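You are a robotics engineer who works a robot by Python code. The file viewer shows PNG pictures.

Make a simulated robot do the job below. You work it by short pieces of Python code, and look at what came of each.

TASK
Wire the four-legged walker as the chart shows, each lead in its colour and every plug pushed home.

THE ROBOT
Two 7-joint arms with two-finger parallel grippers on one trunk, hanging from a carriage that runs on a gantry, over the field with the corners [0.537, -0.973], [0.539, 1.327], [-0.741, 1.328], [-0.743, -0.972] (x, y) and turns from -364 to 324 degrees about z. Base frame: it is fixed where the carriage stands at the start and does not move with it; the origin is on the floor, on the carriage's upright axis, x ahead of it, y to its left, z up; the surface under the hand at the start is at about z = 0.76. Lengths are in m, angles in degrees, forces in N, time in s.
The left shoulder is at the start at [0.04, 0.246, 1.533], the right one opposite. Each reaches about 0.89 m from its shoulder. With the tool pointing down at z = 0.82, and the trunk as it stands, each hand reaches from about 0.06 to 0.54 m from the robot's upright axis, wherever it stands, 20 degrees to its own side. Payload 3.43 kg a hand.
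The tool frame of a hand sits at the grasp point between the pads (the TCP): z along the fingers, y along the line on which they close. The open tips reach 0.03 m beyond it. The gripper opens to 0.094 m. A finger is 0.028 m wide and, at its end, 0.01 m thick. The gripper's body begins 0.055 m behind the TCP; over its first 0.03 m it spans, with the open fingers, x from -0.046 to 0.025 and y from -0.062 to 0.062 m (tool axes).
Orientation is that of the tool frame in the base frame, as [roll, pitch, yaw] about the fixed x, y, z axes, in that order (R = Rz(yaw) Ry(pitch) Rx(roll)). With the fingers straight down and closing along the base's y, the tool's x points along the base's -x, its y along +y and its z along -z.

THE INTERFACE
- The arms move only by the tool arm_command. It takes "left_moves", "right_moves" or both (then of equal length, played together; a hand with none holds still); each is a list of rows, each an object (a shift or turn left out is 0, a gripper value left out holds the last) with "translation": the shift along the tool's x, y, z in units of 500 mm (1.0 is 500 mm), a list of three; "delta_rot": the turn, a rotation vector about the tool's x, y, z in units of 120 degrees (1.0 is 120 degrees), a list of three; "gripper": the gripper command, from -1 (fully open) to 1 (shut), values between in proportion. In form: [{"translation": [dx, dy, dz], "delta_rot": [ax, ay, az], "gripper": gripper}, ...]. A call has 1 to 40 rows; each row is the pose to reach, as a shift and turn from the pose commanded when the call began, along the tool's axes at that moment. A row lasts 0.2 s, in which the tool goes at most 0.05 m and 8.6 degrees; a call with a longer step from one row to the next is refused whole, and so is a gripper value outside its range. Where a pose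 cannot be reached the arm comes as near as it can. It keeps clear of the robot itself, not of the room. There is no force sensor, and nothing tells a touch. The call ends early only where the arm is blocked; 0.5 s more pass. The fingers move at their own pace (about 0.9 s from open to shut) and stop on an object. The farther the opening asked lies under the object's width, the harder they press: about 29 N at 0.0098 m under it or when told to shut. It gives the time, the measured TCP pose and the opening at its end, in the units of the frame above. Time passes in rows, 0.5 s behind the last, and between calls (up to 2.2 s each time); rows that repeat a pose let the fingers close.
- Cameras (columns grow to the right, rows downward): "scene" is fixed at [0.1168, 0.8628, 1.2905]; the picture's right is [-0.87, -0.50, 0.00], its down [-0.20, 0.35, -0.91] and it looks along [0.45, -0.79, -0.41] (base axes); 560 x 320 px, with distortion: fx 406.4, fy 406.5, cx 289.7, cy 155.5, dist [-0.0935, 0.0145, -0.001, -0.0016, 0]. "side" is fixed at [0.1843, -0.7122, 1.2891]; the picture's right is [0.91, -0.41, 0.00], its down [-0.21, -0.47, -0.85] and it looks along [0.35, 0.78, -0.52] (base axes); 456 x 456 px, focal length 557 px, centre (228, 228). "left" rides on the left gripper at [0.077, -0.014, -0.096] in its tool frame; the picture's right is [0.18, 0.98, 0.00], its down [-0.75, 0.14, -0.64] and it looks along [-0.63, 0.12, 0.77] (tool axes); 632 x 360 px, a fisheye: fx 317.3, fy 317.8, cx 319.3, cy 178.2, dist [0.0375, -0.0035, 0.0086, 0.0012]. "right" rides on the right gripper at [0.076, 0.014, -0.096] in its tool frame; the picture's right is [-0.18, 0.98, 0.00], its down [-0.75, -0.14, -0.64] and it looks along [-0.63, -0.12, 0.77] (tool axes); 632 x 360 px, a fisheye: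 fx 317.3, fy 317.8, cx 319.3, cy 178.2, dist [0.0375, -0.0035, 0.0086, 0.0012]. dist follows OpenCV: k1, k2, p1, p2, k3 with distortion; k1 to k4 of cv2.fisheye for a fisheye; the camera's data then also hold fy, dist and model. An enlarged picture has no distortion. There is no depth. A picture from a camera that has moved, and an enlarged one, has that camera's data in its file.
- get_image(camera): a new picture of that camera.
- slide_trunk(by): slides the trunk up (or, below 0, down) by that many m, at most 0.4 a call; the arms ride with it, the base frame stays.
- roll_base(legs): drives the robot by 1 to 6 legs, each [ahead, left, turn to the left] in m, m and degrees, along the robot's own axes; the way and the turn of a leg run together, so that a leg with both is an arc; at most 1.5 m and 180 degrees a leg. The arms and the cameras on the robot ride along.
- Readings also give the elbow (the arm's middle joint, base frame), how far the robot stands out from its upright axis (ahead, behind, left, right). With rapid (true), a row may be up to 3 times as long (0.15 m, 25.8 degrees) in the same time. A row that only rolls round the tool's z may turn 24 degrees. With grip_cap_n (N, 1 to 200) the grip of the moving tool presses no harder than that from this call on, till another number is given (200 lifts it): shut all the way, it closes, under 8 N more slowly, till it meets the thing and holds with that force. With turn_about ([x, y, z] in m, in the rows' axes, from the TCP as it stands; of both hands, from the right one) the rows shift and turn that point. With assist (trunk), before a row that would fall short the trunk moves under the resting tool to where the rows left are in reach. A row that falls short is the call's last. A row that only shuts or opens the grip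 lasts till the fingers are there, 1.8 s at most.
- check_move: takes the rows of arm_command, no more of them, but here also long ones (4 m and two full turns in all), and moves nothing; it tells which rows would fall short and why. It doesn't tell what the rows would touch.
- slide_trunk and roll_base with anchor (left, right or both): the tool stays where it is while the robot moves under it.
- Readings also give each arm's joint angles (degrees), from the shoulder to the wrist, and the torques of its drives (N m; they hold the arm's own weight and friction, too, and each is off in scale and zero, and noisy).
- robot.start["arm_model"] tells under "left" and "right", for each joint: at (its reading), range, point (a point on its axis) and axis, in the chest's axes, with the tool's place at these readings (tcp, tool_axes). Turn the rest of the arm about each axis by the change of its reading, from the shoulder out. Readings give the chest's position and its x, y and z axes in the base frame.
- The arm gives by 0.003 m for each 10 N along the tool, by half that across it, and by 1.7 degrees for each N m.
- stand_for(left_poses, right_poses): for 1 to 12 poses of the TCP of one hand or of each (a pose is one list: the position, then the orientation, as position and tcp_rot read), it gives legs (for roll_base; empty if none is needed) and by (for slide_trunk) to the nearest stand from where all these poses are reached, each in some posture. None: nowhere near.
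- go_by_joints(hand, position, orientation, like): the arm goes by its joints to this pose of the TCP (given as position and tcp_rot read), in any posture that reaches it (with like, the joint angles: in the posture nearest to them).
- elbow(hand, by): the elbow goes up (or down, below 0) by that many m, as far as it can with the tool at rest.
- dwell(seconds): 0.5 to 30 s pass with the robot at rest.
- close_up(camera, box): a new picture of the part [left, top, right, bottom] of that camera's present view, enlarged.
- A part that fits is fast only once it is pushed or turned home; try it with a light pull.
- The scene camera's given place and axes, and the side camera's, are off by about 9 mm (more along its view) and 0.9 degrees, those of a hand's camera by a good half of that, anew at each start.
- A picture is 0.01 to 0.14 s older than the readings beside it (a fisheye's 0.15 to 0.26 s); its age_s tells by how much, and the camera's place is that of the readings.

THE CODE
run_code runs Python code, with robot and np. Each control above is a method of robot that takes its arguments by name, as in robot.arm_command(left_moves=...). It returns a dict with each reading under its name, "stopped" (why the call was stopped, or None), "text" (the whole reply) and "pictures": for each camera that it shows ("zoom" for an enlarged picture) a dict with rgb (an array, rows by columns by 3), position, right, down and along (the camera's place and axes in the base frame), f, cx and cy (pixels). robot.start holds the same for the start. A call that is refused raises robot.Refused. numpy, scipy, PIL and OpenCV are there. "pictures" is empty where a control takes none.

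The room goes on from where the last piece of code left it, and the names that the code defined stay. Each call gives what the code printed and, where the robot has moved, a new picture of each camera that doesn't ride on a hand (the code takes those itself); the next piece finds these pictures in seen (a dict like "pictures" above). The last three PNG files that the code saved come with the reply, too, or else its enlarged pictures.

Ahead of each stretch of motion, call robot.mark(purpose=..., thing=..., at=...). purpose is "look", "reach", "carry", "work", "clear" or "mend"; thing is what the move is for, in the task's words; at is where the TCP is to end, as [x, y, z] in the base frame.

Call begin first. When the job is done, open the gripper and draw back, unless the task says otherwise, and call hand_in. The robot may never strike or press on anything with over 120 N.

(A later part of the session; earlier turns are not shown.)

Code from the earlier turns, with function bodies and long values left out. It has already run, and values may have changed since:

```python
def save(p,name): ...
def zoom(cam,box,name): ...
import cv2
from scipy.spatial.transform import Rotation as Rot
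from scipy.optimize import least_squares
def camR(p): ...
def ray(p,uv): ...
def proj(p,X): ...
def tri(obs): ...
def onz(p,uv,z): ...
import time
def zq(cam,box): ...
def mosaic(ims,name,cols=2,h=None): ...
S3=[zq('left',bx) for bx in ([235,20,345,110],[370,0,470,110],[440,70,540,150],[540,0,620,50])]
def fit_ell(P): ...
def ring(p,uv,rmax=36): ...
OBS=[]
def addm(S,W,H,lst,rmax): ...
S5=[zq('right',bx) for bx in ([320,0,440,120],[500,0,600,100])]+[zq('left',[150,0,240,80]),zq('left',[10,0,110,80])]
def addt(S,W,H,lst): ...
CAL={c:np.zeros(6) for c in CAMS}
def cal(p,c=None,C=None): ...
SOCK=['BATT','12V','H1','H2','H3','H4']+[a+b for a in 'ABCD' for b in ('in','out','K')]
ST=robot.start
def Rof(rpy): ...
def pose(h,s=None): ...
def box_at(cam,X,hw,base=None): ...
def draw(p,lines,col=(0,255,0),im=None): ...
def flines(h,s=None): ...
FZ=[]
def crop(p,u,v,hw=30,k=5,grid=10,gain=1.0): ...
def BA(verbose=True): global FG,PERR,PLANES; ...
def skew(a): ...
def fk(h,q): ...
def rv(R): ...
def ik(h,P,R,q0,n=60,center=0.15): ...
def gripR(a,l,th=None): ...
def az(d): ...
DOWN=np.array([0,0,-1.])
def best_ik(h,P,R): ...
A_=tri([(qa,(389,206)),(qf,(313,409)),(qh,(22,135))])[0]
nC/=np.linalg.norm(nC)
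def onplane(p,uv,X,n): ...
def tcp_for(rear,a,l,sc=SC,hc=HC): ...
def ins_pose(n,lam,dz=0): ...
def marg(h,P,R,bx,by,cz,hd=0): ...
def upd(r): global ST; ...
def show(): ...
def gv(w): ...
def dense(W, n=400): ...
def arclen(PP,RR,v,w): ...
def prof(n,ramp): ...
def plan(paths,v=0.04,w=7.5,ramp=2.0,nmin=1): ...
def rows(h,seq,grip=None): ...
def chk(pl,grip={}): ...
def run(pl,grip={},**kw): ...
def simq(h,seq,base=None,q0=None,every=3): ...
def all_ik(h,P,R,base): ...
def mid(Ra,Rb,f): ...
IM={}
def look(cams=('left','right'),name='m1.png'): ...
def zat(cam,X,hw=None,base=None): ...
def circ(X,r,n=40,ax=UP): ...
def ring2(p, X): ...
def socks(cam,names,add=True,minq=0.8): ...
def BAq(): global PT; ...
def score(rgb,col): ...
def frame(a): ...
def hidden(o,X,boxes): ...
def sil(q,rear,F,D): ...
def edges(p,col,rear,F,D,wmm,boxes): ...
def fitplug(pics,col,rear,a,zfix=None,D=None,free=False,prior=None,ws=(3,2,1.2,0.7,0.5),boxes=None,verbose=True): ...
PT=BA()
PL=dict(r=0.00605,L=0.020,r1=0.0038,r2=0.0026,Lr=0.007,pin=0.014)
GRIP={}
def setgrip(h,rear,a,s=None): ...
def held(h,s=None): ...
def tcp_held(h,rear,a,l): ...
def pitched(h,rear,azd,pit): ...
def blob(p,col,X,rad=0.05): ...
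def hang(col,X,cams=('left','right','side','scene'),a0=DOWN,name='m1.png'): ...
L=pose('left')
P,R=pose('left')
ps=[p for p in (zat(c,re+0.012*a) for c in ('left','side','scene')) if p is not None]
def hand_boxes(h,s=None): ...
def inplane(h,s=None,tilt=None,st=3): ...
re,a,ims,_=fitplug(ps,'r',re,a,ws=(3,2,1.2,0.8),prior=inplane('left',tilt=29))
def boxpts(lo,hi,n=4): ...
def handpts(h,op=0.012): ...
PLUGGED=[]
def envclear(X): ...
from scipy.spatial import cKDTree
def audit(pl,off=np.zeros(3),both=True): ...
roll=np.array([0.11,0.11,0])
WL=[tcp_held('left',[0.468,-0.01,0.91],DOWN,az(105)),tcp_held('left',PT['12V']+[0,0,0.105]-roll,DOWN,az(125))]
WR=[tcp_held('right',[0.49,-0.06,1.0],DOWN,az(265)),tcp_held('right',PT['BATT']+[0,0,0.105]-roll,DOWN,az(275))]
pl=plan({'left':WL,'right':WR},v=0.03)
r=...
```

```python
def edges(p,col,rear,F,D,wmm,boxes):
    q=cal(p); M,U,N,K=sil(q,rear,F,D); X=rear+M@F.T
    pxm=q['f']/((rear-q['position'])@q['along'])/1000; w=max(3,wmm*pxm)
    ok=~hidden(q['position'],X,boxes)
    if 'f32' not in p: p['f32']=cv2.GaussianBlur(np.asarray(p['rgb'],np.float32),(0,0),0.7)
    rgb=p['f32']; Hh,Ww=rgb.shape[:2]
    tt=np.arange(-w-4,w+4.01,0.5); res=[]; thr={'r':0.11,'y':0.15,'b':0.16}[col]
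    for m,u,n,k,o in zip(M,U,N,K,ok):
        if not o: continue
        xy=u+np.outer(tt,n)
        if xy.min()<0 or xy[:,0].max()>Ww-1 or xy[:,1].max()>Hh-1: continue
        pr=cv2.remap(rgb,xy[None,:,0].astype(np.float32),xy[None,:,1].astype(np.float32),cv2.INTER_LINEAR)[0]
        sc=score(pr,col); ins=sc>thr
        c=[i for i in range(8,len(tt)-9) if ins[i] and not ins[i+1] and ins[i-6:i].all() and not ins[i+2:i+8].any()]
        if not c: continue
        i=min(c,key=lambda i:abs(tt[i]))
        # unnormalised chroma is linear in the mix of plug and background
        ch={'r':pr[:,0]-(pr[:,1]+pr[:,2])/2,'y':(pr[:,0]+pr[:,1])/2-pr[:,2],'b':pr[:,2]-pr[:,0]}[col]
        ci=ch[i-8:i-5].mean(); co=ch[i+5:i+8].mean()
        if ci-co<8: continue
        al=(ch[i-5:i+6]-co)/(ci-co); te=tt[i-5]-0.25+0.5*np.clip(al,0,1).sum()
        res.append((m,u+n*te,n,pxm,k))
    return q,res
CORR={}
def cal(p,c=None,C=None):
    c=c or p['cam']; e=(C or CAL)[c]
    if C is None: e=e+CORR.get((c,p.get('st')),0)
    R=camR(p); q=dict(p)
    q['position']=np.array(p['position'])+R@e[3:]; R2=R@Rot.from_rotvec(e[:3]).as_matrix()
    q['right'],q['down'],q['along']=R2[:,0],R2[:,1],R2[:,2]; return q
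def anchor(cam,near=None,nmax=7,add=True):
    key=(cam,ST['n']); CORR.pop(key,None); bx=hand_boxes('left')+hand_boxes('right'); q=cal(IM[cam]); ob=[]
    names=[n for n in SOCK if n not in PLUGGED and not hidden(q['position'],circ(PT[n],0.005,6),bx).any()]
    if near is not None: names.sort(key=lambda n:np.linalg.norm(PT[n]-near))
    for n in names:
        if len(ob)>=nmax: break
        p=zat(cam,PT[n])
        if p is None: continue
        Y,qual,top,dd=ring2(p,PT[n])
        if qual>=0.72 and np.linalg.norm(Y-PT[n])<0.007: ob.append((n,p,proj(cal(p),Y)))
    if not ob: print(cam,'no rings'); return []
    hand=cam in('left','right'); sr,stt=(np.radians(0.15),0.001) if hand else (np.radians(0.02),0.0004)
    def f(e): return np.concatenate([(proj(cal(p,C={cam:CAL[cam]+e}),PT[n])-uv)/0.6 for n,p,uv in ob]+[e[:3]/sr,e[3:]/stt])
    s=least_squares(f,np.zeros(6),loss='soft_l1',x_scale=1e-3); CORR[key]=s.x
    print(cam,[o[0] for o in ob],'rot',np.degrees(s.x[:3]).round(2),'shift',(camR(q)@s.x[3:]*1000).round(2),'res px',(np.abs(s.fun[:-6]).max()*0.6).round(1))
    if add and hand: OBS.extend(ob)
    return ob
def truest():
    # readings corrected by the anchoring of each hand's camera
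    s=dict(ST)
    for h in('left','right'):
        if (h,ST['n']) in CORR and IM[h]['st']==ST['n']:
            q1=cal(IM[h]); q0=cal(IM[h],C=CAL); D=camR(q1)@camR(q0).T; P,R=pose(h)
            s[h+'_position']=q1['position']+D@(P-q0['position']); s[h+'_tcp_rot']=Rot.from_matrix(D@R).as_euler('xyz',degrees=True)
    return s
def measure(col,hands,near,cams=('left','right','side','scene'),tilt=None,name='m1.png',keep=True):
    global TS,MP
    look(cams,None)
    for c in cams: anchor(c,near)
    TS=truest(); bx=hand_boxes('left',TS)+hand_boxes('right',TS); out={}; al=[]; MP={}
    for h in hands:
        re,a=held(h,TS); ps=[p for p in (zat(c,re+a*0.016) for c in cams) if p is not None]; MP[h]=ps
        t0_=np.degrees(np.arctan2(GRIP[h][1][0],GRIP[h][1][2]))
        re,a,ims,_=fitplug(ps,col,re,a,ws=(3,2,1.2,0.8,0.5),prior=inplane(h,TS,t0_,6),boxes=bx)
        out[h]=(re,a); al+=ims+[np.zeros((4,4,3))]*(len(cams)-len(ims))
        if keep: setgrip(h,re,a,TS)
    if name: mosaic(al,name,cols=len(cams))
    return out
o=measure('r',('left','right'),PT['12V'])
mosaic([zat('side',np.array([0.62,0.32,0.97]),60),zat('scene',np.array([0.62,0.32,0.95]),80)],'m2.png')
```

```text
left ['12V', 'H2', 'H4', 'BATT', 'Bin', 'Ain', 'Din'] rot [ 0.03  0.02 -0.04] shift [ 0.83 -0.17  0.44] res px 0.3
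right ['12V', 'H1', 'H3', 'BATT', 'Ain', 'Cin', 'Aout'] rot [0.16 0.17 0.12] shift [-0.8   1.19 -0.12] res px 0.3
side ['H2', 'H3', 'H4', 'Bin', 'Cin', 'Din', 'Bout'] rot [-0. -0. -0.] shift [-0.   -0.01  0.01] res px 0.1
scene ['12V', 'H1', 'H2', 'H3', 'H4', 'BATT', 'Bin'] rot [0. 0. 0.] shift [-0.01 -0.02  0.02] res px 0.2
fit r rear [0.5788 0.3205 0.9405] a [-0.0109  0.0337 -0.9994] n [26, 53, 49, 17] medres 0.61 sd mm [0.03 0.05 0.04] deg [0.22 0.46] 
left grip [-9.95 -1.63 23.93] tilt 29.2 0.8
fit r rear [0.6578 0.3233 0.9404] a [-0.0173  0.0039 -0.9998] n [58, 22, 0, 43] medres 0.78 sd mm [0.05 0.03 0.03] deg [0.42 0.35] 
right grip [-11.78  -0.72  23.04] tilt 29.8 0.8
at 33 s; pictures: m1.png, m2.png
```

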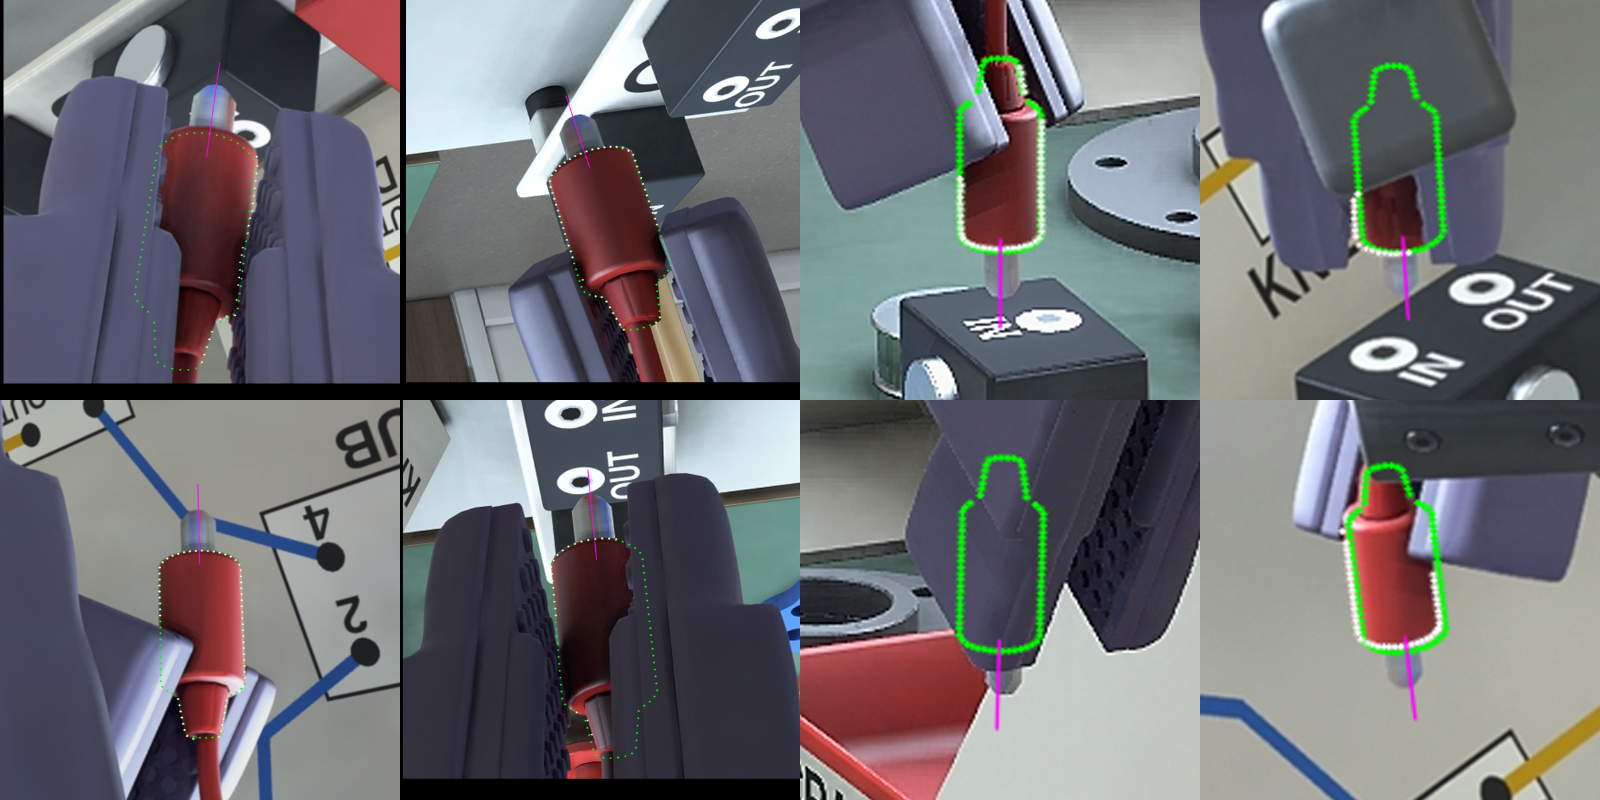

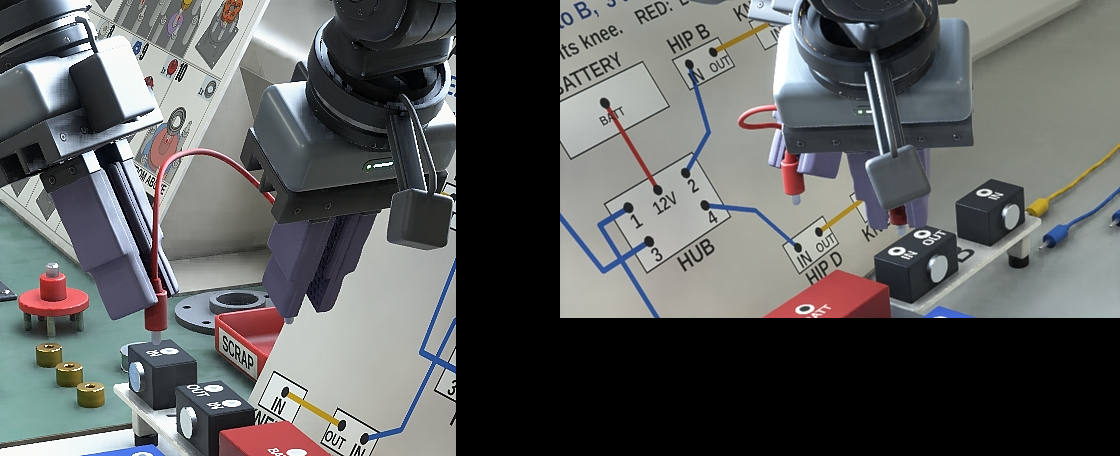

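```python
t0=time.time(); CORR.clear(); PT=BA(); print(time.time()-t0)
for n in('12V','BATT'): print(n,PT[n])
o=measure('r',('left','right'),PT['12V'],name=None)
PIN={'r':0.0095,'y':0.014,'b':0.014}
def goal(h,n,gap,lam,col):
    # pose in the readings' terms that puts the pin tip gap above socket n
    P,R=tcp_held(h,PT[n]+[0,0,0.020+PIN[col]+gap],DOWN,az(lam))
    Pt,Rt=pose(h,TS if TS['n']==ST['n'] else ST); Pm,Rm=pose(h)
    return Pm+Rm@Rt.T@(P-Pt),Rm@Rt.T@R
gL=goal('left','12V',0.004,125,'r'); gR=goal('right','BATT',0.004,275,'r')
pl=plan({'left':[gL],'right':[gR]},v=0.02,ramp=2.5)
for h in pl: pl[h].append(pl[h][-1])
audit(pl); r=chk(pl)
if 'every row' in r['text']:
    robot.mark(purpose='carry',thing='red lead',at=gR[0].tolist())
    r=run(pl); o=measure('r',('left','right'),PT['12V'])
    for h,n in(('left','12V'),('right','BATT')):
        re,a=o[h]; print(n,'tip off mm',((re+a*(0.02+PIN['r'])-PT[n])*1000).round(2),'tilt',np.degrees(a[:2]).round(1))
```

```text
scene [ 0.03 -0.02  0.14] [  5.4   0.2 -12.7]
side [ 0.81  0.13 -0.36] [-1.2 -2.4 -0.5]
left [ 0.43 -0.32 -0.28] [ 3.2 -1.9  7.9]
right [0.13 0.01 0.21] [-0.4 -2.  -5.2]
cost 80.4101890409697 369 fing [0.0137 0.0297 0.0008] planes [0.8353 0.7664] sd [0.0002 0.0003 0.0004 0.0004 0.0005]
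('left', 0) [ 0.03  0.04 -0.06] [ 0.26 -0.07 -0.61]
('left', 1) [-0.04 -0.02  0.1 ] [ 0.44  0.   -0.12]
('left', 2) [0.01 0.07 0.02] [ 0.37 -0.23  0.54]
('left', 12) [-0.01  0.03 -0.02] [0.36 0.6  0.41]
('right', 0) [-0.02 -0.06 -0.01] [-0.31  0.09 -0.11]
('right', 2) [-0.09 -0.03 -0.07] [-0.11  0.48 -0.12]
('right', 12) [0.07 0.12 0.07] [ 0.67 -0.21  0.23]
15.164634704589844
12V [0.5805 0.3216 0.8353]
BATT [0.6636 0.3216 0.8353]
left ['12V', 'H2', 'H4', 'BATT', 'Bin', 'Ain', 'Din'] rot [ 0.    0.03 -0.02] shift [ 0.74 -0.18  0.38] res px 0.1
right ['12V', 'H1', 'H3', 'BATT', 'Ain', 'Cin', 'Aout'] rot [0.1  0.09 0.06] shift [-0.76  0.26 -0.09] res px 0.2
side ['H2', 'H4', 'Bin', 'Din', 'Bout', 'Dout', 'BK'] rot [ 0. -0.  0.] shift [-0.01 -0.03  0.01] res px 0.1
scene ['12V', 'H1', 'H2', 'H3', 'H4', 'BATT', 'Bin'] rot [0. 0. 0.] shift [-0.02 -0.01  0.02] res px 0.2
fit r rear [0.579  0.3202 0.9403] a [-0.0103  0.0338 -0.9994] n [26, 55, 51, 16] medres 0.52 sd mm [0.02 0.05 0.04] deg [0.2  0.43] 
left grip [-10.24  -1.56  24.33] tilt 29.2 0.8
fit r rear [0.6581 0.323  0.9401] a [-0.0176  0.0044 -0.9998] n [59, 22, 0, 43] medres 0.79 sd mm [0.05 0.03 0.03] deg [0.42 0.36] 
right grip [-12.01  -0.77  23.74] tilt 29.8 0.9
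env mm {'lf': 16, 'lb': 85, 'lw': 102, 'lc': 70, 'rf': 15, 'rb': 79, 'rw': 99, 'rc': 67} hands 30 span (81, 85)
8 rows: every row is in reach
left miss mm [ 1.2  1.1 -0.4] deg [ 0.03  0.   -0.15] open 0.0106
right miss mm [ 1.3 -0.5 -0.8] deg [-0.05 -0.06 -0.12] open 0.0108
left ['H1', 'H3', 'H4', 'BATT', 'Ain', 'Din', 'Aout'] rot [0.   0.08 0.08] shift [0.63 1.08 0.64] res px 0.6
right ['12V', 'H1', 'H2', 'H3', 'H4', 'Cin', 'Cout'] rot [-0.14  0.    0.08] shift [-0.46  0.58 -0.07] res px 0.3
side ['H1', 'H2', 'H3', 'H4', 'Bin', 'Din', 'Bout'] rot [-0. -0. -0.] shift [-0.   -0.    0.01] res px 0.1
scene ['H1', 'H2', 'H3', 'H4', 'BATT', 'Ain', 'Din'] rot [0. 0. 0.] shift [-0.03  0.01  0.02] res px 0.3
fit r rear [0.5811 0.3231 0.8684] a [ 0.0085 -0.0134 -0.9999] n [19, 57, 53, 0] medres 0.59 sd mm [0.03 0.04 0.03] deg [0.22 0.47] 
left grip [-10.53  -2.52  24.76] tilt 28.3 0.6
fit r rear [0.6631 0.3237 0.8691] a [ 0.1345 -0.0838 -0.9874] n [49, 19, 0, 6] medres 0.93 sd mm [0.06 0.04 0.07] deg [0.58 0.5 ] 
right grip [-14.23   1.71  24.31] tilt 35.4 -6.3
12V tip off mm [0.85 1.12 3.6 ] tilt [ 0.5 -0.8]
BATT tip off mm [ 3.46 -0.35  4.75] tilt [ 7.7 -4.8]
at 35 s; pictures: scene, side, m1.png
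```

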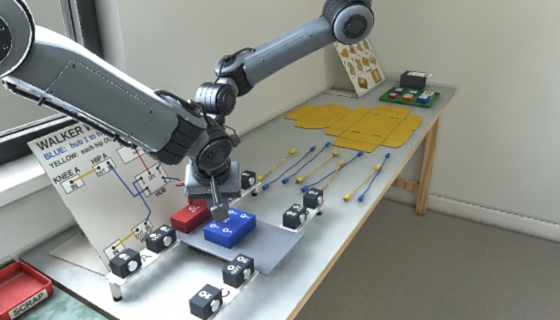

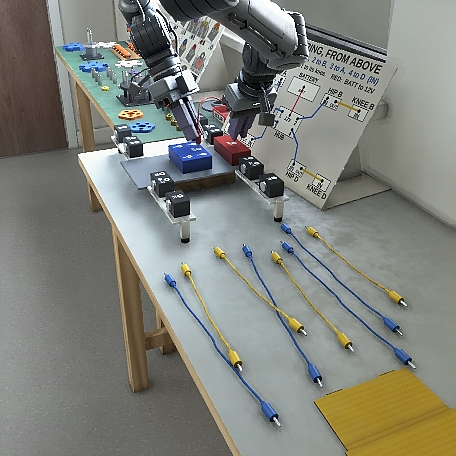

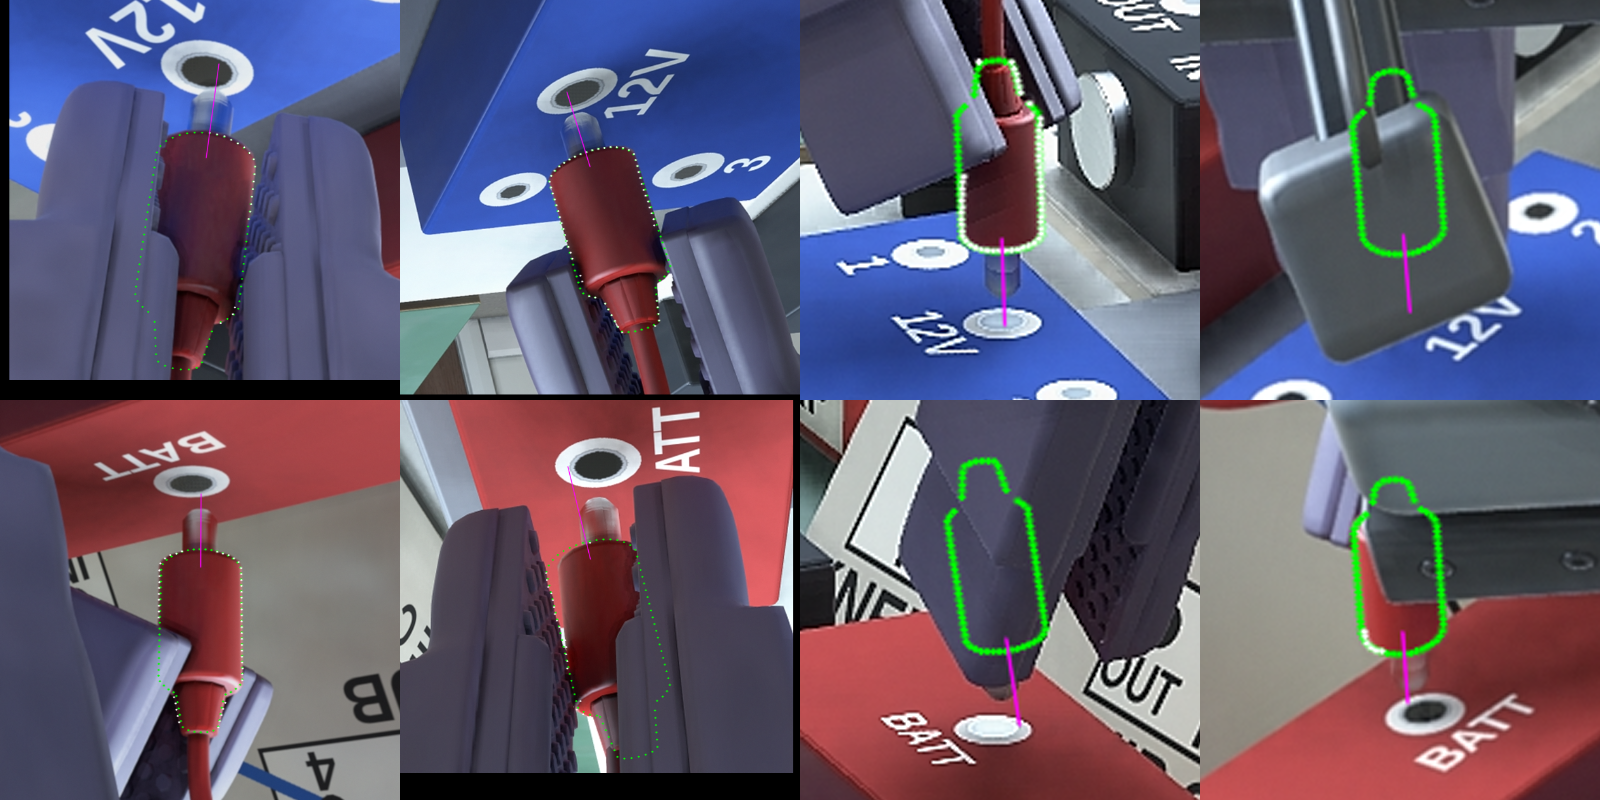

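```python
def fitplug(pics,col,rear,a,zfix=None,prior=None,ws=(3,2,1.2,0.7,0.5),boxes=None,verbose=True,sock=None):
    D=PL; rear=np.array(rear,float); a=np.array(a,float)/np.linalg.norm(a)
    boxes=hand_boxes('left')+hand_boxes('right') if boxes is None else boxes
    for wmm in ws:
        F=frame(a); E=[edges(p,col,rear,F,D,wmm,boxes) for p in pics]
        EE=[(q,np.array([e[0] for e in res]),np.array([e[1] for e in res]),np.array([e[2] for e in res]),np.array([max(0.6,0.08*e[3])*(1,2)[e[4]] for e in res])) for q,res in E if len(res)>=4]
        def un(x): 
            F2=F@Rot.from_rotvec([x[3],x[4],0]).as_matrix(); c=rear+a*0.01+x[:3]; return c-F2[:,2]*0.01,F2
        def er(x):
            re,F2=un(x); return np.concatenate([((proj(q,re+M@F2.T)-U)*N).sum(1)/sig for q,M,U,N,sig in EE]+[[0.]])
        def f(x):
            re,F2=un(x); e=er(x); c=1.5*max(1,wmm)
            r=[0.6*np.sign(e)*c*np.sqrt(np.log1p((e/c)**2))]
            if zfix is not None: r.append([(re[2]-zfix)/0.00002,F2[2,2]/0.001])
            if prior is not None: r.append(prior(re,F2[:,2]))
            r.append(x[:3]/0.02); r.append(x[3:]/0.5)
            return np.concatenate(r)
        s=least_squares(f,np.zeros(5),x_scale=[1e-3]*3+[0.05]*2)
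        med=np.median(np.abs(er(s.x))); rear,F=un(s.x); a=F[:,2]
    sd=np.sqrt(np.diag(np.linalg.inv(s.jac.T@s.jac)))
    if verbose: print('fit',col,'rear',rear,'a',a,'n',[len(e[1]) for e in E],'medres',med.round(2),'sd',(sd[:3]*1000).round(2),np.degrees(sd[3:5]).round(1))
    ims=[]; pr_=0.00275 if col=='r' else 0.0019; pn=PIN[col]
    for p,(q,res) in zip(pics,E):
        c=proj(q,rear+a*(0.019 if sock is not None else 0.014)); hw=(0.024 if sock is not None else 0.028)*q['f']/((rear-q['position'])@q['along']); k=190/hw
        im=cv2.warpAffine(np.asarray(p['rgb']).astype(np.uint8),np.array([[k,0,190-k*c[0]],[0,k,190-k*c[1]]]),(380,380),flags=cv2.INTER_CUBIC)
        T=lambda u:tuple(int(v) for v in np.round(((np.array(u)-c)*k+190)*16))
        for u in sil(q,rear,F,D)[1]: cv2.circle(im,T(u),14,(0,255,0),-1,cv2.LINE_AA,4)
        for e in res: cv2.circle(im,T(e[1]),12,(255,255,255),-1,cv2.LINE_AA,4)
        ct=rear+a*(0.02+pn-pr_); vd=ct-q['position']; vd/=np.linalg.norm(vd)
        for u in proj(q,circ(ct,pr_,16,vd)): cv2.circle(im,T(u),12,(255,0,255),-1,cv2.LINE_AA,4)
        if sock is not None:
            tip=rear+a*(0.02+pn)
            for u in proj(q,circ([tip[0],tip[1],sock[2]],pr_,20)): cv2.circle(im,T(u),12,(255,120,0),-1,cv2.LINE_AA,4)
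        ims.append(im)
    return rear,a,ims,D
def gprior(h,s,sp=0.001,st=1.5):
    P,R=pose(h,s); g,ga=GRIP[h]
    def pr(re,a):
        at=R.T@a; return np.r_[(R.T@(re+0.006*a-P)-(g+0.006*ga))/sp,(at[1]-0.005)/0.008,(np.arctan2(at[0],at[2])-np.arctan2(ga[0],ga[2]))/np.radians(st)]
    return pr
def measure(col,targ,cams=('left','right','side','scene'),name='m1.png',keep=True,again=False,ws=(2,1.2,0.8,0.5),sp=0.001,st=1.5,use=None):
    global TS,MP
    near=np.mean([PT[n] for n in targ.values()],0)
    if not again:
        look(cams,None); MP={}
        for c in cams:
            if c in('left','right'): anchor(c,PT[targ[c]] if c in targ else near)
    TS=truest(); bx=hand_boxes('left',TS)+hand_boxes('right',TS); out={}; al=[]
    for h,n in targ.items():
        re,a=held(h,TS)
        if not again or h not in MP: MP[h]=[p for p in (zat(c,re+a*0.02) for c in cams) if p is not None]
        ps=[p for p in MP[h] if use is None or p['cam'] in use[h]]
        re,a,ims,_=fitplug(ps,col,re,a,ws=ws,prior=gprior(h,TS,sp,st),boxes=bx,sock=PT[n])
        out[h]=(re,a); al+=ims+[np.zeros((4,4,3))]*(len(cams)-len(ims))
        if keep: setgrip(h,re,a,TS)
        print('  ',n,'tip off mm',((re+a*(0.02+PIN[col])-PT[n])*1000).round(2),'front gap',round((re+a*0.02-PT[n])[2]*1000,2),'tilt',np.degrees(a[:2]).round(1))
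    if name: mosaic(al,name,cols=len(cams))
    return out
GRIP['right']=(np.array([-0.0119,-0.0006,0.0235]),np.array([0.498,0.008,0.867]))
o=measure('r',{'left':'12V','right':'BATT'},again=True)
```

```text
fit r rear [0.5811 0.3231 0.8684] a [ 0.0083 -0.0158 -0.9998] n [19, 56, 52, 0] medres 0.59 sd [0.04 0.05 0.04] [0.3 0.6]
left grip [-10.51  -2.5   24.76] tilt 28.2 0.6
   12V tip off mm [0.84 1.08 3.59] front gap 13.09 tilt [ 0.5 -0.9]
fit r rear [0.6639 0.3232 0.8696] a [ 0.0096 -0.0089 -0.9999] n [55, 12, 0, 6] medres 0.64 sd [0.06 0.04 0.06] [0.4 0.4]
right grip [-13.98   0.95  23.62] tilt 30.5 0.5
   BATT tip off mm [0.56 1.36 4.87] front gap 14.37 tilt [ 0.5 -0.5]
at 35 s; pictures: m1.png
```

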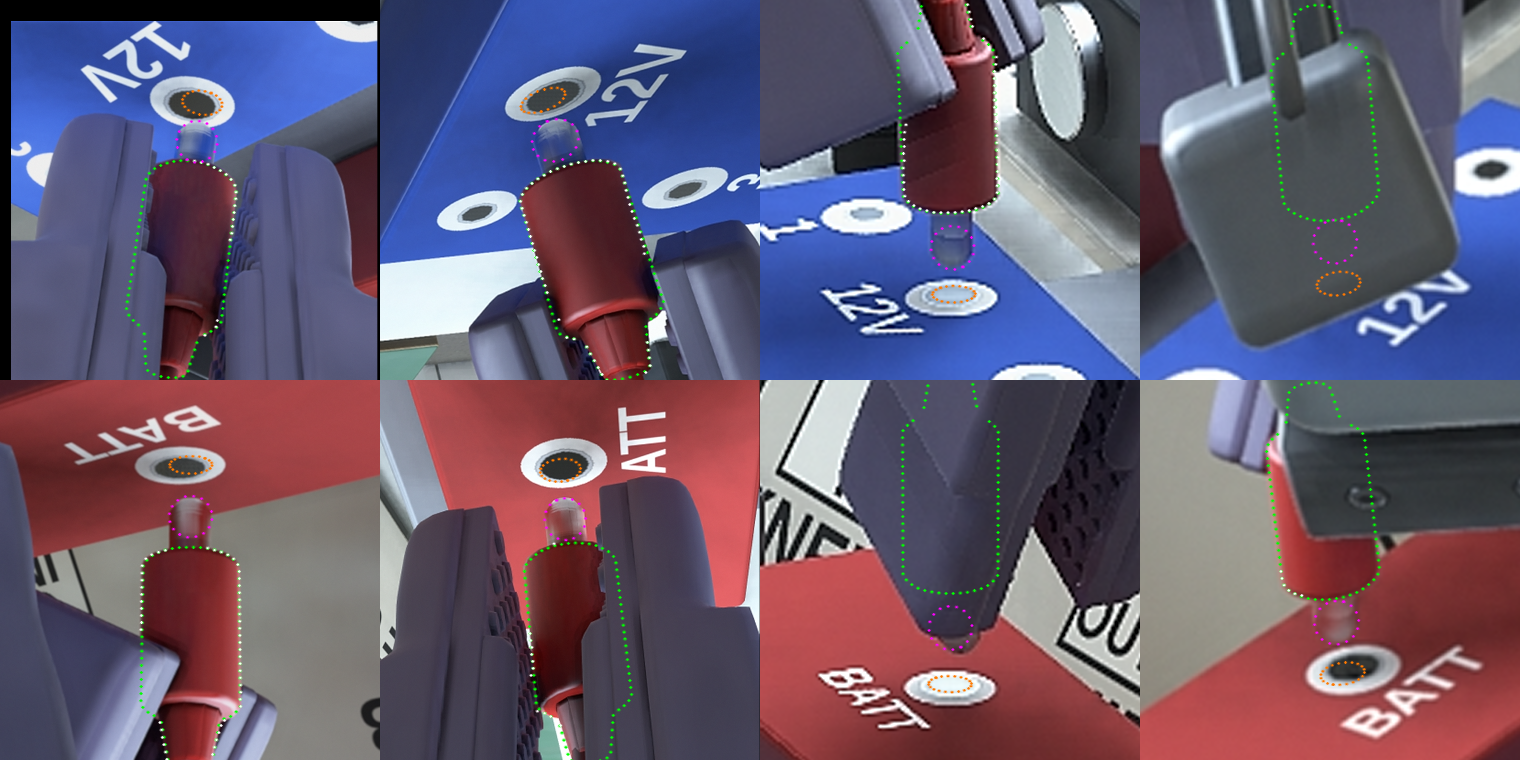

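```python
for h in('left','right'):
    for s,p in((robot.start,S3[0] if h=='left' else S5[0]),(ST,IM[h]),(ST,MP[h][0 if h=='left' else 1])):
        P,R=pose(h,s); print(h,(R.T@(p['position']-P)*1000).round(2),np.degrees(rv(R.T@camR(p))).round(2),p['age_s'])
r=robot.get_image(camera='right'); print({k:v for k,v in r.items() if k not in('pictures','text')})
p=MP['right'][1]; P,R=pose('right',TS)
u=proj(cal(p),P+R@[0,0,0.04]); 
p2=MP['left'][0]; P2,R2=pose('left',TS); u2=proj(cal(p2),P2+R2@[0,0,0.04])
mosaic([draw(p,flines('right',TS)),draw(p2,flines('left',TS))],'m1.png')
```

```text
left [ 77.5  -12.97 -96.58] [-33.37 -27.62  76.03] 0.197
left [ 76.54 -15.56 -96.5 ] [-33.22 -27.59  75.87] 0.193
left [ 76.54 -15.56 -96.5 ] [-33.22 -27.59  75.87] 0.193
right [ 76.5   13.03 -96.42] [-29.   -34.79  96.01] 0.221
right [ 75.34  14.12 -96.82] [-28.96 -34.74  95.98] 0.218
right [ 75.34  14.12 -96.82] [-28.96 -34.74  95.98] 0.218
{'stopped': None, 'taken': ''}
at 35 s; pictures: m1.png
```

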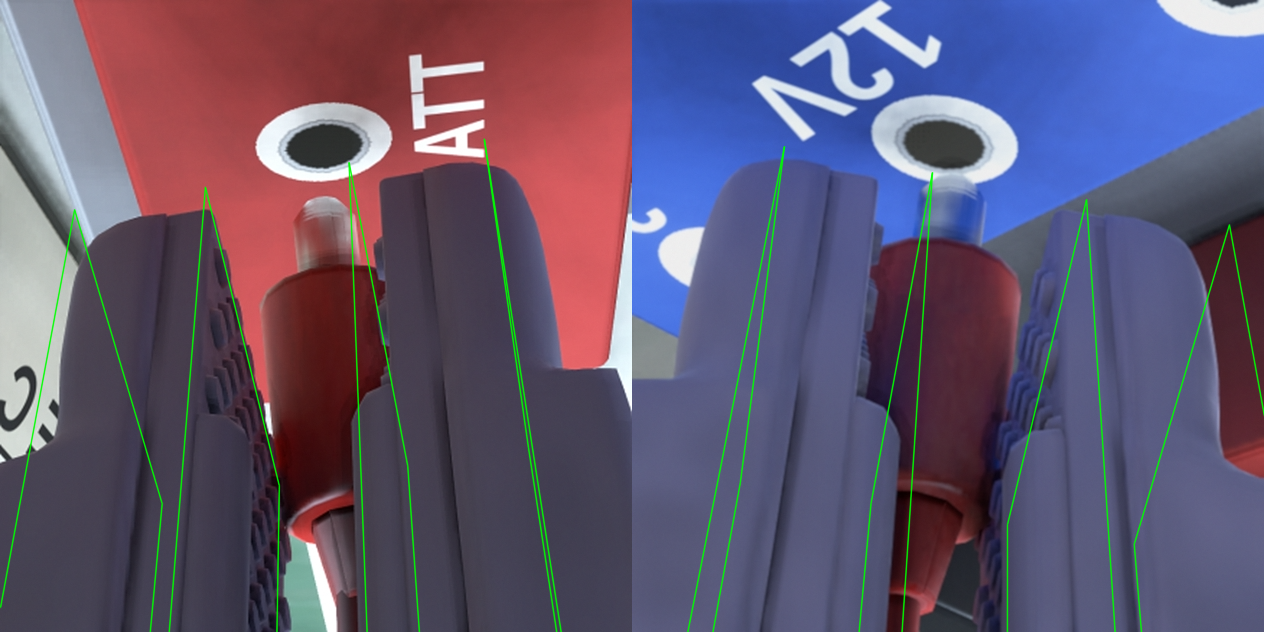

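```python
CT={}
for h,p in(('left',FZ[4]),('right',FZ[6])):
    q=cal(p,C=CAL); P,R=pose(h,robot.start); CT[h]=(R.T@(q['position']-P),R.T@camR(q))
def truest():
    s=dict(ST)
    for h in('left','right'):
        if IM[h]['st']==ST['n']:
            q=cal(IM[h]); R=camR(q)@CT[h][1].T
            s[h+'_position']=q['position']-R@CT[h][0]; s[h+'_tcp_rot']=Rot.from_matrix(R).as_euler('xyz',degrees=True)
    return s
GRIP['right']=(np.array([-0.0122,0.0,0.0235]),np.array([0.498,0.008,0.867]))
GRIP['left']=(np.array([-0.0097,0.0,0.0245]),np.array([0.475,0.008,0.88]))
o=measure('r',{'left':'12V','right':'BATT'},again=True)
p=MP['right'][1];p2=MP['left'][0]
mosaic([draw(p,flines('right',TS)),draw(p2,flines('left',TS))],'m2.png')
```

```text
fit r rear [0.5811 0.3232 0.8684] a [ 0.0075 -0.0166 -0.9998] n [23, 58, 54, 0] medres 0.6 sd [0.03 0.05 0.03] [0.3 0.6]
left grip [-9.74  0.18 24.52] tilt 28.1 0.7
   12V tip off mm [0.81 1.07 3.58] front gap 13.08 tilt [ 0.4 -1. ]
fit r rear [0.6638 0.3232 0.8696] a [ 0.0138 -0.0113 -0.9998] n [55, 11, 0, 7] medres 0.59 sd [0.08 0.05 0.06] [0.3 0.4]
right grip [-12.98  -0.09  23.95] tilt 30.6 0.3
   BATT tip off mm [0.58 1.35 4.9 ] front gap 14.4 tilt [ 0.8 -0.6]
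at 35 s; pictures: m1.png, m2.png
```

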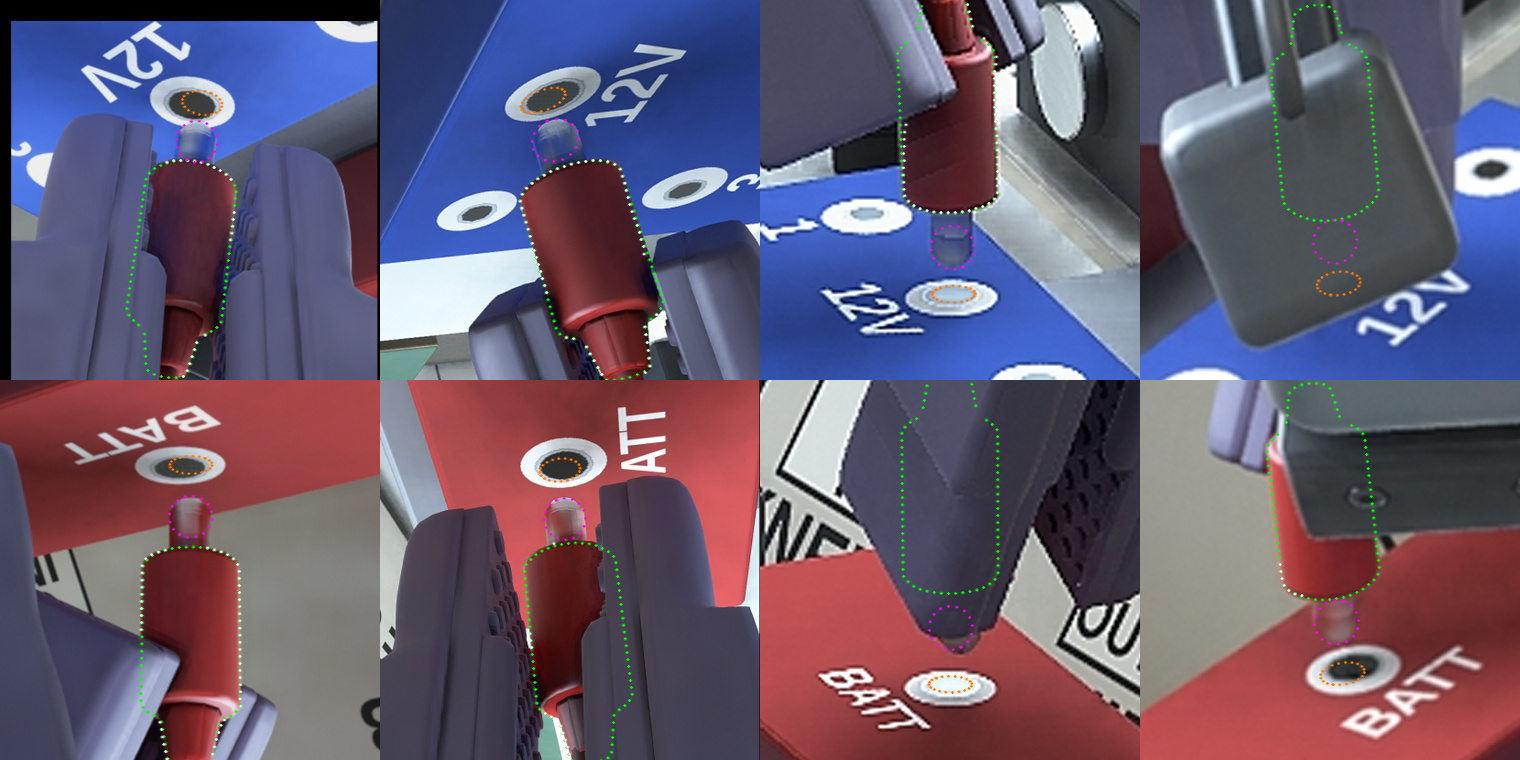

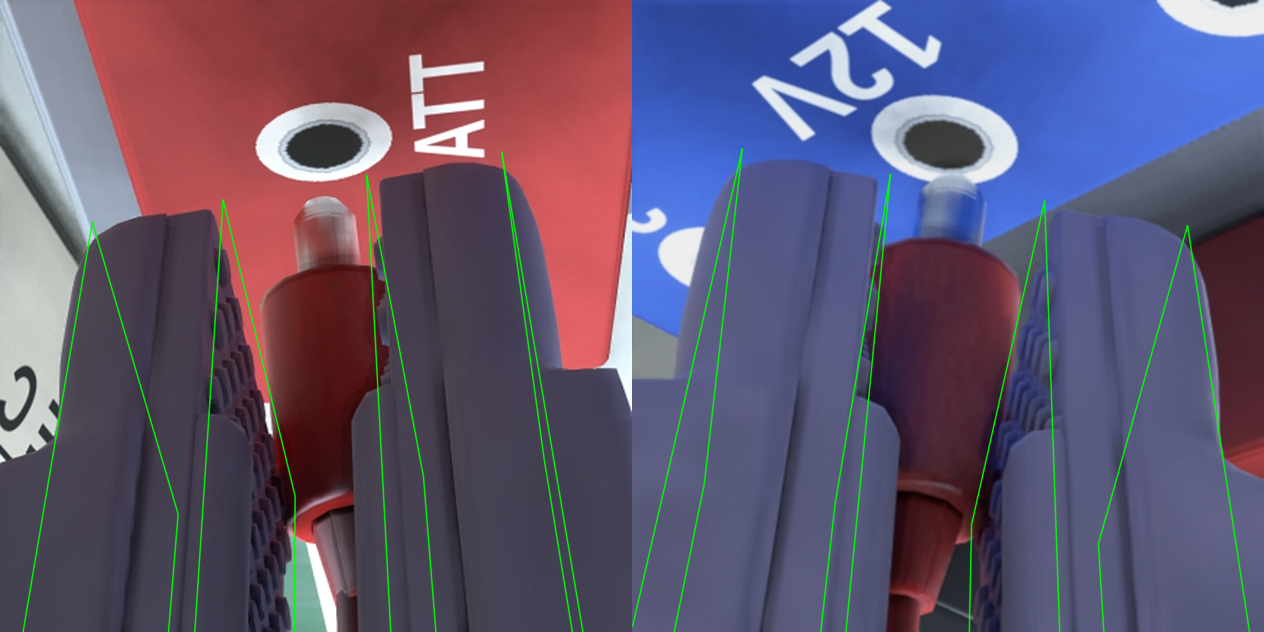

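```python
def press(d,over=0.001,steps=(0.06,0.15,0.3,0.5,0.7,0.87,0.97,1,1),lat=(0.7,1,1,1,1,1,1,1,1),**kw):
    pl={}
    for h,(dx,dy,gap) in d.items():
        P,R=pose(h); pl[h]=[(P+np.array([-dx*l,-dy*l,-(gap+over*1000)*s])/1000,R) for s,l in zip(steps,lat)]
    return run(pl,**kw)
def torq(): 
    for h in('left','right'): print(h,ST[h+'_joint torques'])
torq()
robot.mark(purpose='work',thing='red plugs into 12V and BATT',at=(pose('right')[0]-[0,0,0.015]).tolist())
r=press({'left':(0.8,1.07,13.1),'right':(0.3,1.5,14.4)}); torq()
PLUGGED+=['12V','BATT']
o=measure('r',{'left':'12V','right':'BATT'},keep=False,sp=0.002,st=3)
for h in o:
    P,R=pose(h,TS); print(h,(R.T@(o[h][0]-P)*1000).round(2))
```

```text
left [9.69, 1.0, 4.87, 6.44, 0.66, 0.32, -0.06]
right [11.27, -2.23, 3.64, 6.87, -0.21, 0.5, 0.0]
left miss mm [ 1.  -1.1  3.3] deg [-0.25 -0.17  0.1 ] open 0.0106
right miss mm [-0.3  2.   3.5] deg [0.19 0.1  0.25] open 0.0109
left [7.39, 0.46, 3.63, 3.81, 0.36, 0.13, -0.01]
right [10.53, -1.14, 3.12, 5.57, 0.55, 0.01, 0.04]
left ['H1', 'H3', 'H4', 'Ain', 'Din', 'Aout', 'Dout'] rot [-0.02 -0.01  0.04] shift [ 0.41 -0.01 -0.18] res px 0.4
right ['H2', 'H4', 'Cin', 'Cout'] rot [-0.03  0.01  0.12] shift [ 0.1   0.12 -0.03] res px 0.4
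fit r rear [0.581  0.3211 0.858 ] a [-0.0234  0.0283 -0.9993] n [16, 58, 45, 0] medres 0.84 sd [0.04 0.06 0.04] [0.3 0.7]
   12V tip off mm [-0.17  0.38 -6.73] front gap 2.76 tilt [-1.3  1.6]
fit r rear [0.6642 0.3213 0.8565] a [ 0.006   0.0008 -1.    ] n [42, 8, 0, 9] medres 0.55 sd [0.12 0.07 0.07] [0.4 0.5]
   BATT tip off mm [ 0.76 -0.28 -8.24] front gap 1.26 tilt [0.3 0. ]
left [-9.73  0.2  24.17]
right [-12.76  -0.21  24.2 ]
at 37 s; pictures: scene, side, m1.png
```

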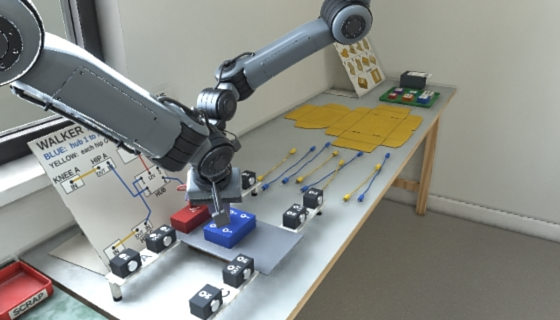

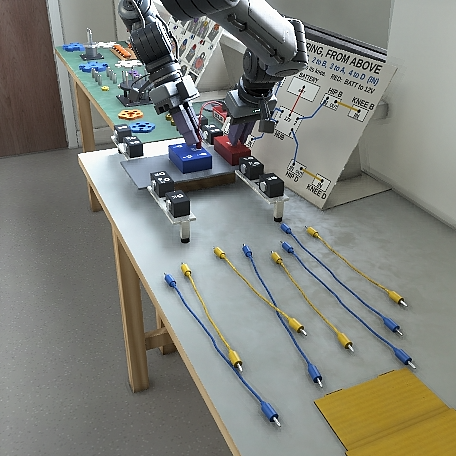

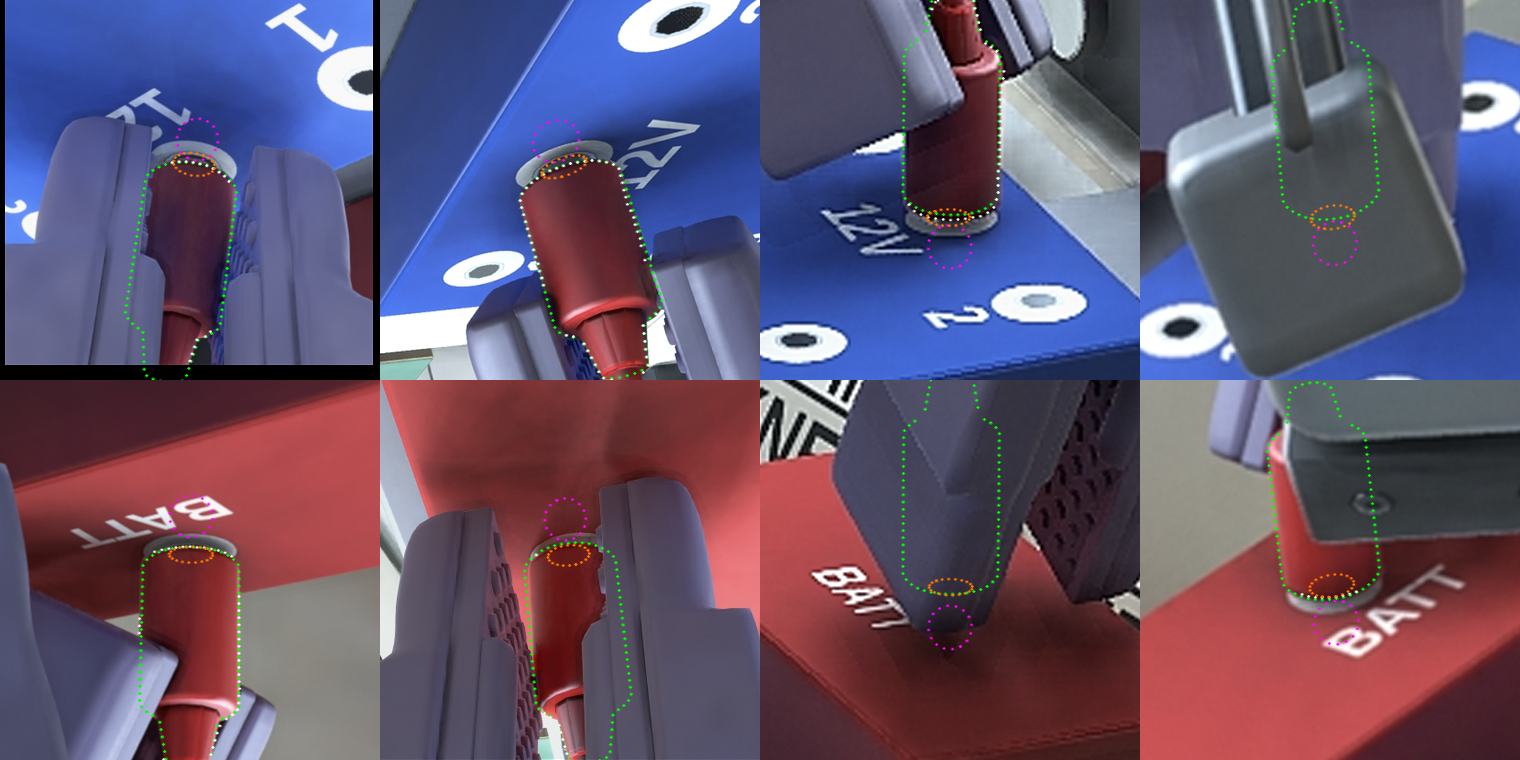

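```python
r=press({'left':(0,0,2.8),'right':(0,0,1.4)},over=0.001,steps=(0.35,0.7,1,1),lat=(0,0,0,0)); torq()
o=measure('r',{'left':'12V','right':'BATT'},keep=False,sp=0.002,st=3)
for h in o:
    P,R=pose(h,TS); print(h,(R.T@(o[h][0]-P)*1000).round(2))
```

```text
left miss mm [-1.2 -0.2  1.6] deg [-0.21 -0.04 -0.05] open 0.0106
right miss mm [ 0.4 -1.3  0. ] deg [0.3  0.03 0.1 ] open 0.0109
left [7.05, 1.57, 3.3, 2.58, 0.04, -0.03, -0.09]
right [10.52, 0.13, 3.39, 3.48, 1.03, -0.64, 0.06]
left ['H1', 'H3', 'H4', 'Ain', 'Din', 'Aout', 'Dout'] rot [-0.01  0.05 -0.03] shift [0.26 0.83 0.93] res px 0.7
right ['H2', 'H4', 'Cin'] rot [ 0.12 -0.   -0.  ] shift [-1.24  0.26  1.21] res px 0.3
fit r rear [0.581  0.321  0.8553] a [-0.0253  0.0267 -0.9993] n [17, 54, 43, 0] medres 0.51 sd [0.03 0.05 0.03] [0.3 0.7]
   12V tip off mm [-0.22  0.21 -9.5 ] front gap -0.01 tilt [-1.4  1.5]
fit r rear [0.664  0.3215 0.8551] a [ 0.0107  0.001  -0.9999] n [30, 7, 0, 0] medres 0.22 sd [0.18 0.11 0.12] [0.4 0.5]
   BATT tip off mm [ 0.69 -0.04 -9.63] front gap -0.13 tilt [0.6 0.1]
left [-9.82  0.15 24.33]
right [-12.9   -0.21  23.91]
at 38 s; pictures: scene, side, m1.png
```

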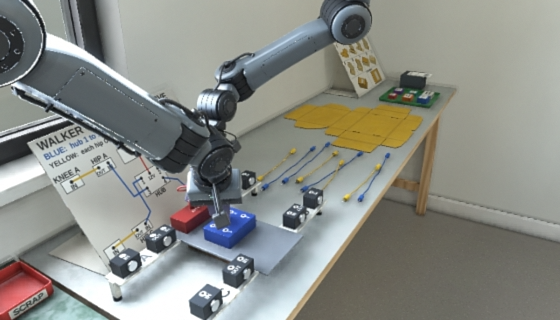

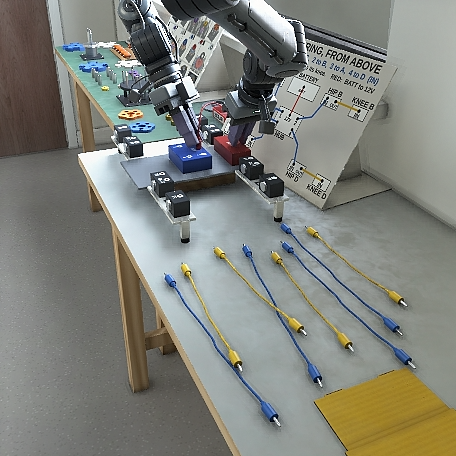

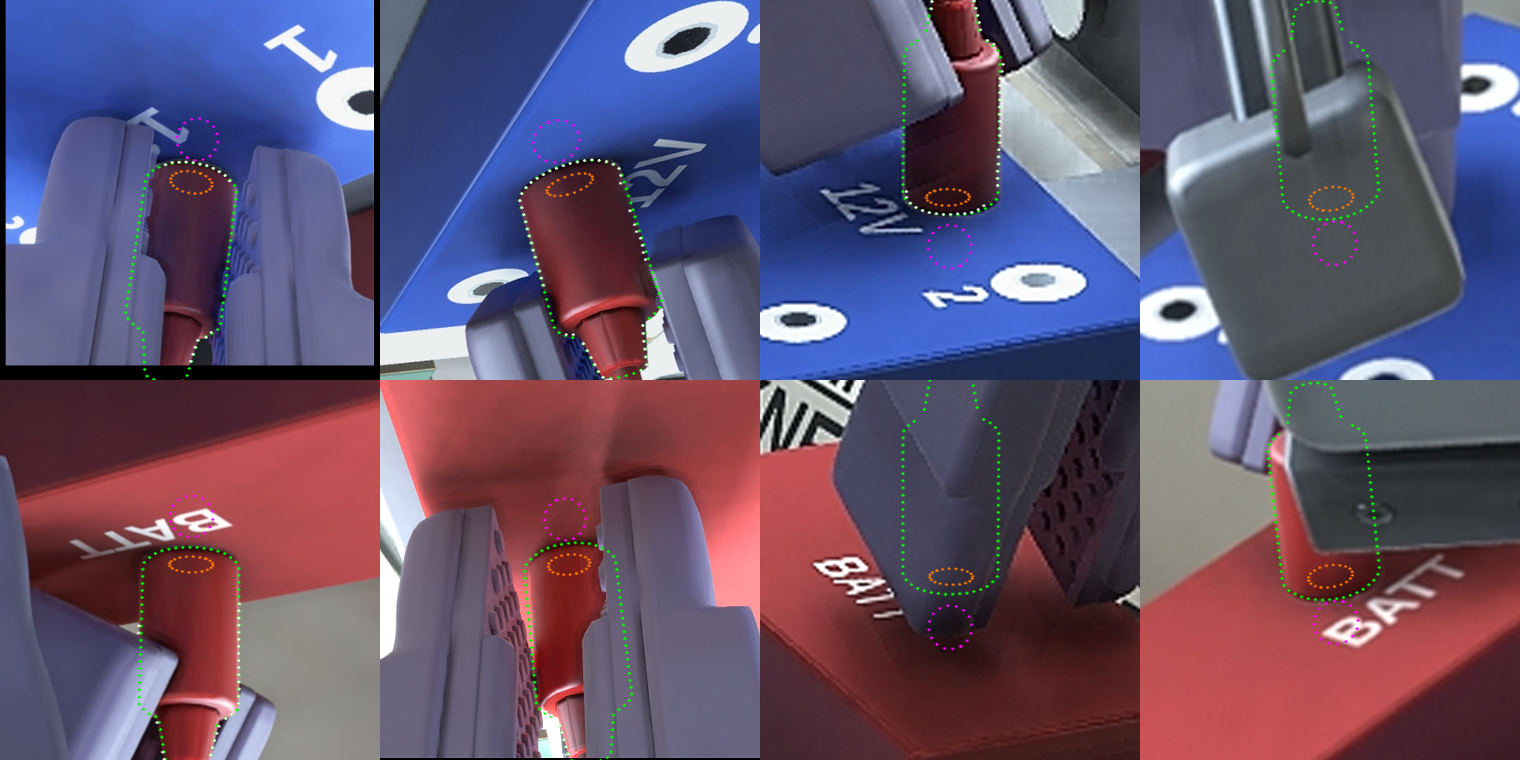

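```python
def lift(d,steps=(0.4,0.8,1,1),**kw):
    pl={h:[(pose(h)[0]+np.array([0,0,v/1000*s]),pose(h)[1]) for s in steps] for h,v in d.items()}
    return run(pl,**kw)
robot.mark(purpose='work',thing='light pull on the red plugs',at=(pose('right')[0]+[0,0,0.001]).tolist())
r=lift({'left':4.8+0.9,'right':3.4+0.9}); torq()
o=measure('r',{'left':'12V','right':'BATT'},keep=False,sp=0.002,st=3)
for h in o:
    P,R=pose(h,TS); print(h,(R.T@(o[h][0]-P)*1000).round(2))
```

```text
left miss mm [ 0.   0.  -5.5] deg [ 0.41  0.29 -0.1 ] open 0.0106
right miss mm [-0.3  0.1 -4.1] deg [-0.5  -0.04 -0.2 ] open 0.0109
left [9.21, 1.21, 4.87, 6.29, 0.5, 0.31, 0.03]
right [12.02, -0.66, 3.91, 7.74, -0.05, 0.37, 0.0]
left ['H1', 'H3', 'H4', 'Ain', 'Din', 'Aout', 'Dout'] rot [-0.02  0.03 -0.01] shift [0.61 0.65 0.01] res px 0.6
right ['H2', 'H4'] rot [-0.03  0.05  0.03] shift [ 0.32 -0.24  1.49] res px 0.2
fit r rear [0.581  0.3212 0.8552] a [-0.0178  0.0139 -0.9997] n [17, 56, 49, 0] medres 0.51 sd [0.03 0.05 0.03] [0.3 0.6]
   12V tip off mm [-0.    0.03 -9.55] front gap -0.05 tilt [-1.   0.8]
fit r rear [0.6641 0.3214 0.855 ] a [ 0.0119 -0.0061 -0.9999] n [27, 7, 0, 0] medres 0.21 sd [0.18 0.11 0.12] [0.4 0.6]
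   BATT tip off mm [ 0.87 -0.31 -9.78] front gap -0.28 tilt [ 0.7 -0.4]
left [-9.76  0.23 24.39]
right [-12.95  -0.24  24.11]
at 39 s; pictures: scene, side, m1.png
```

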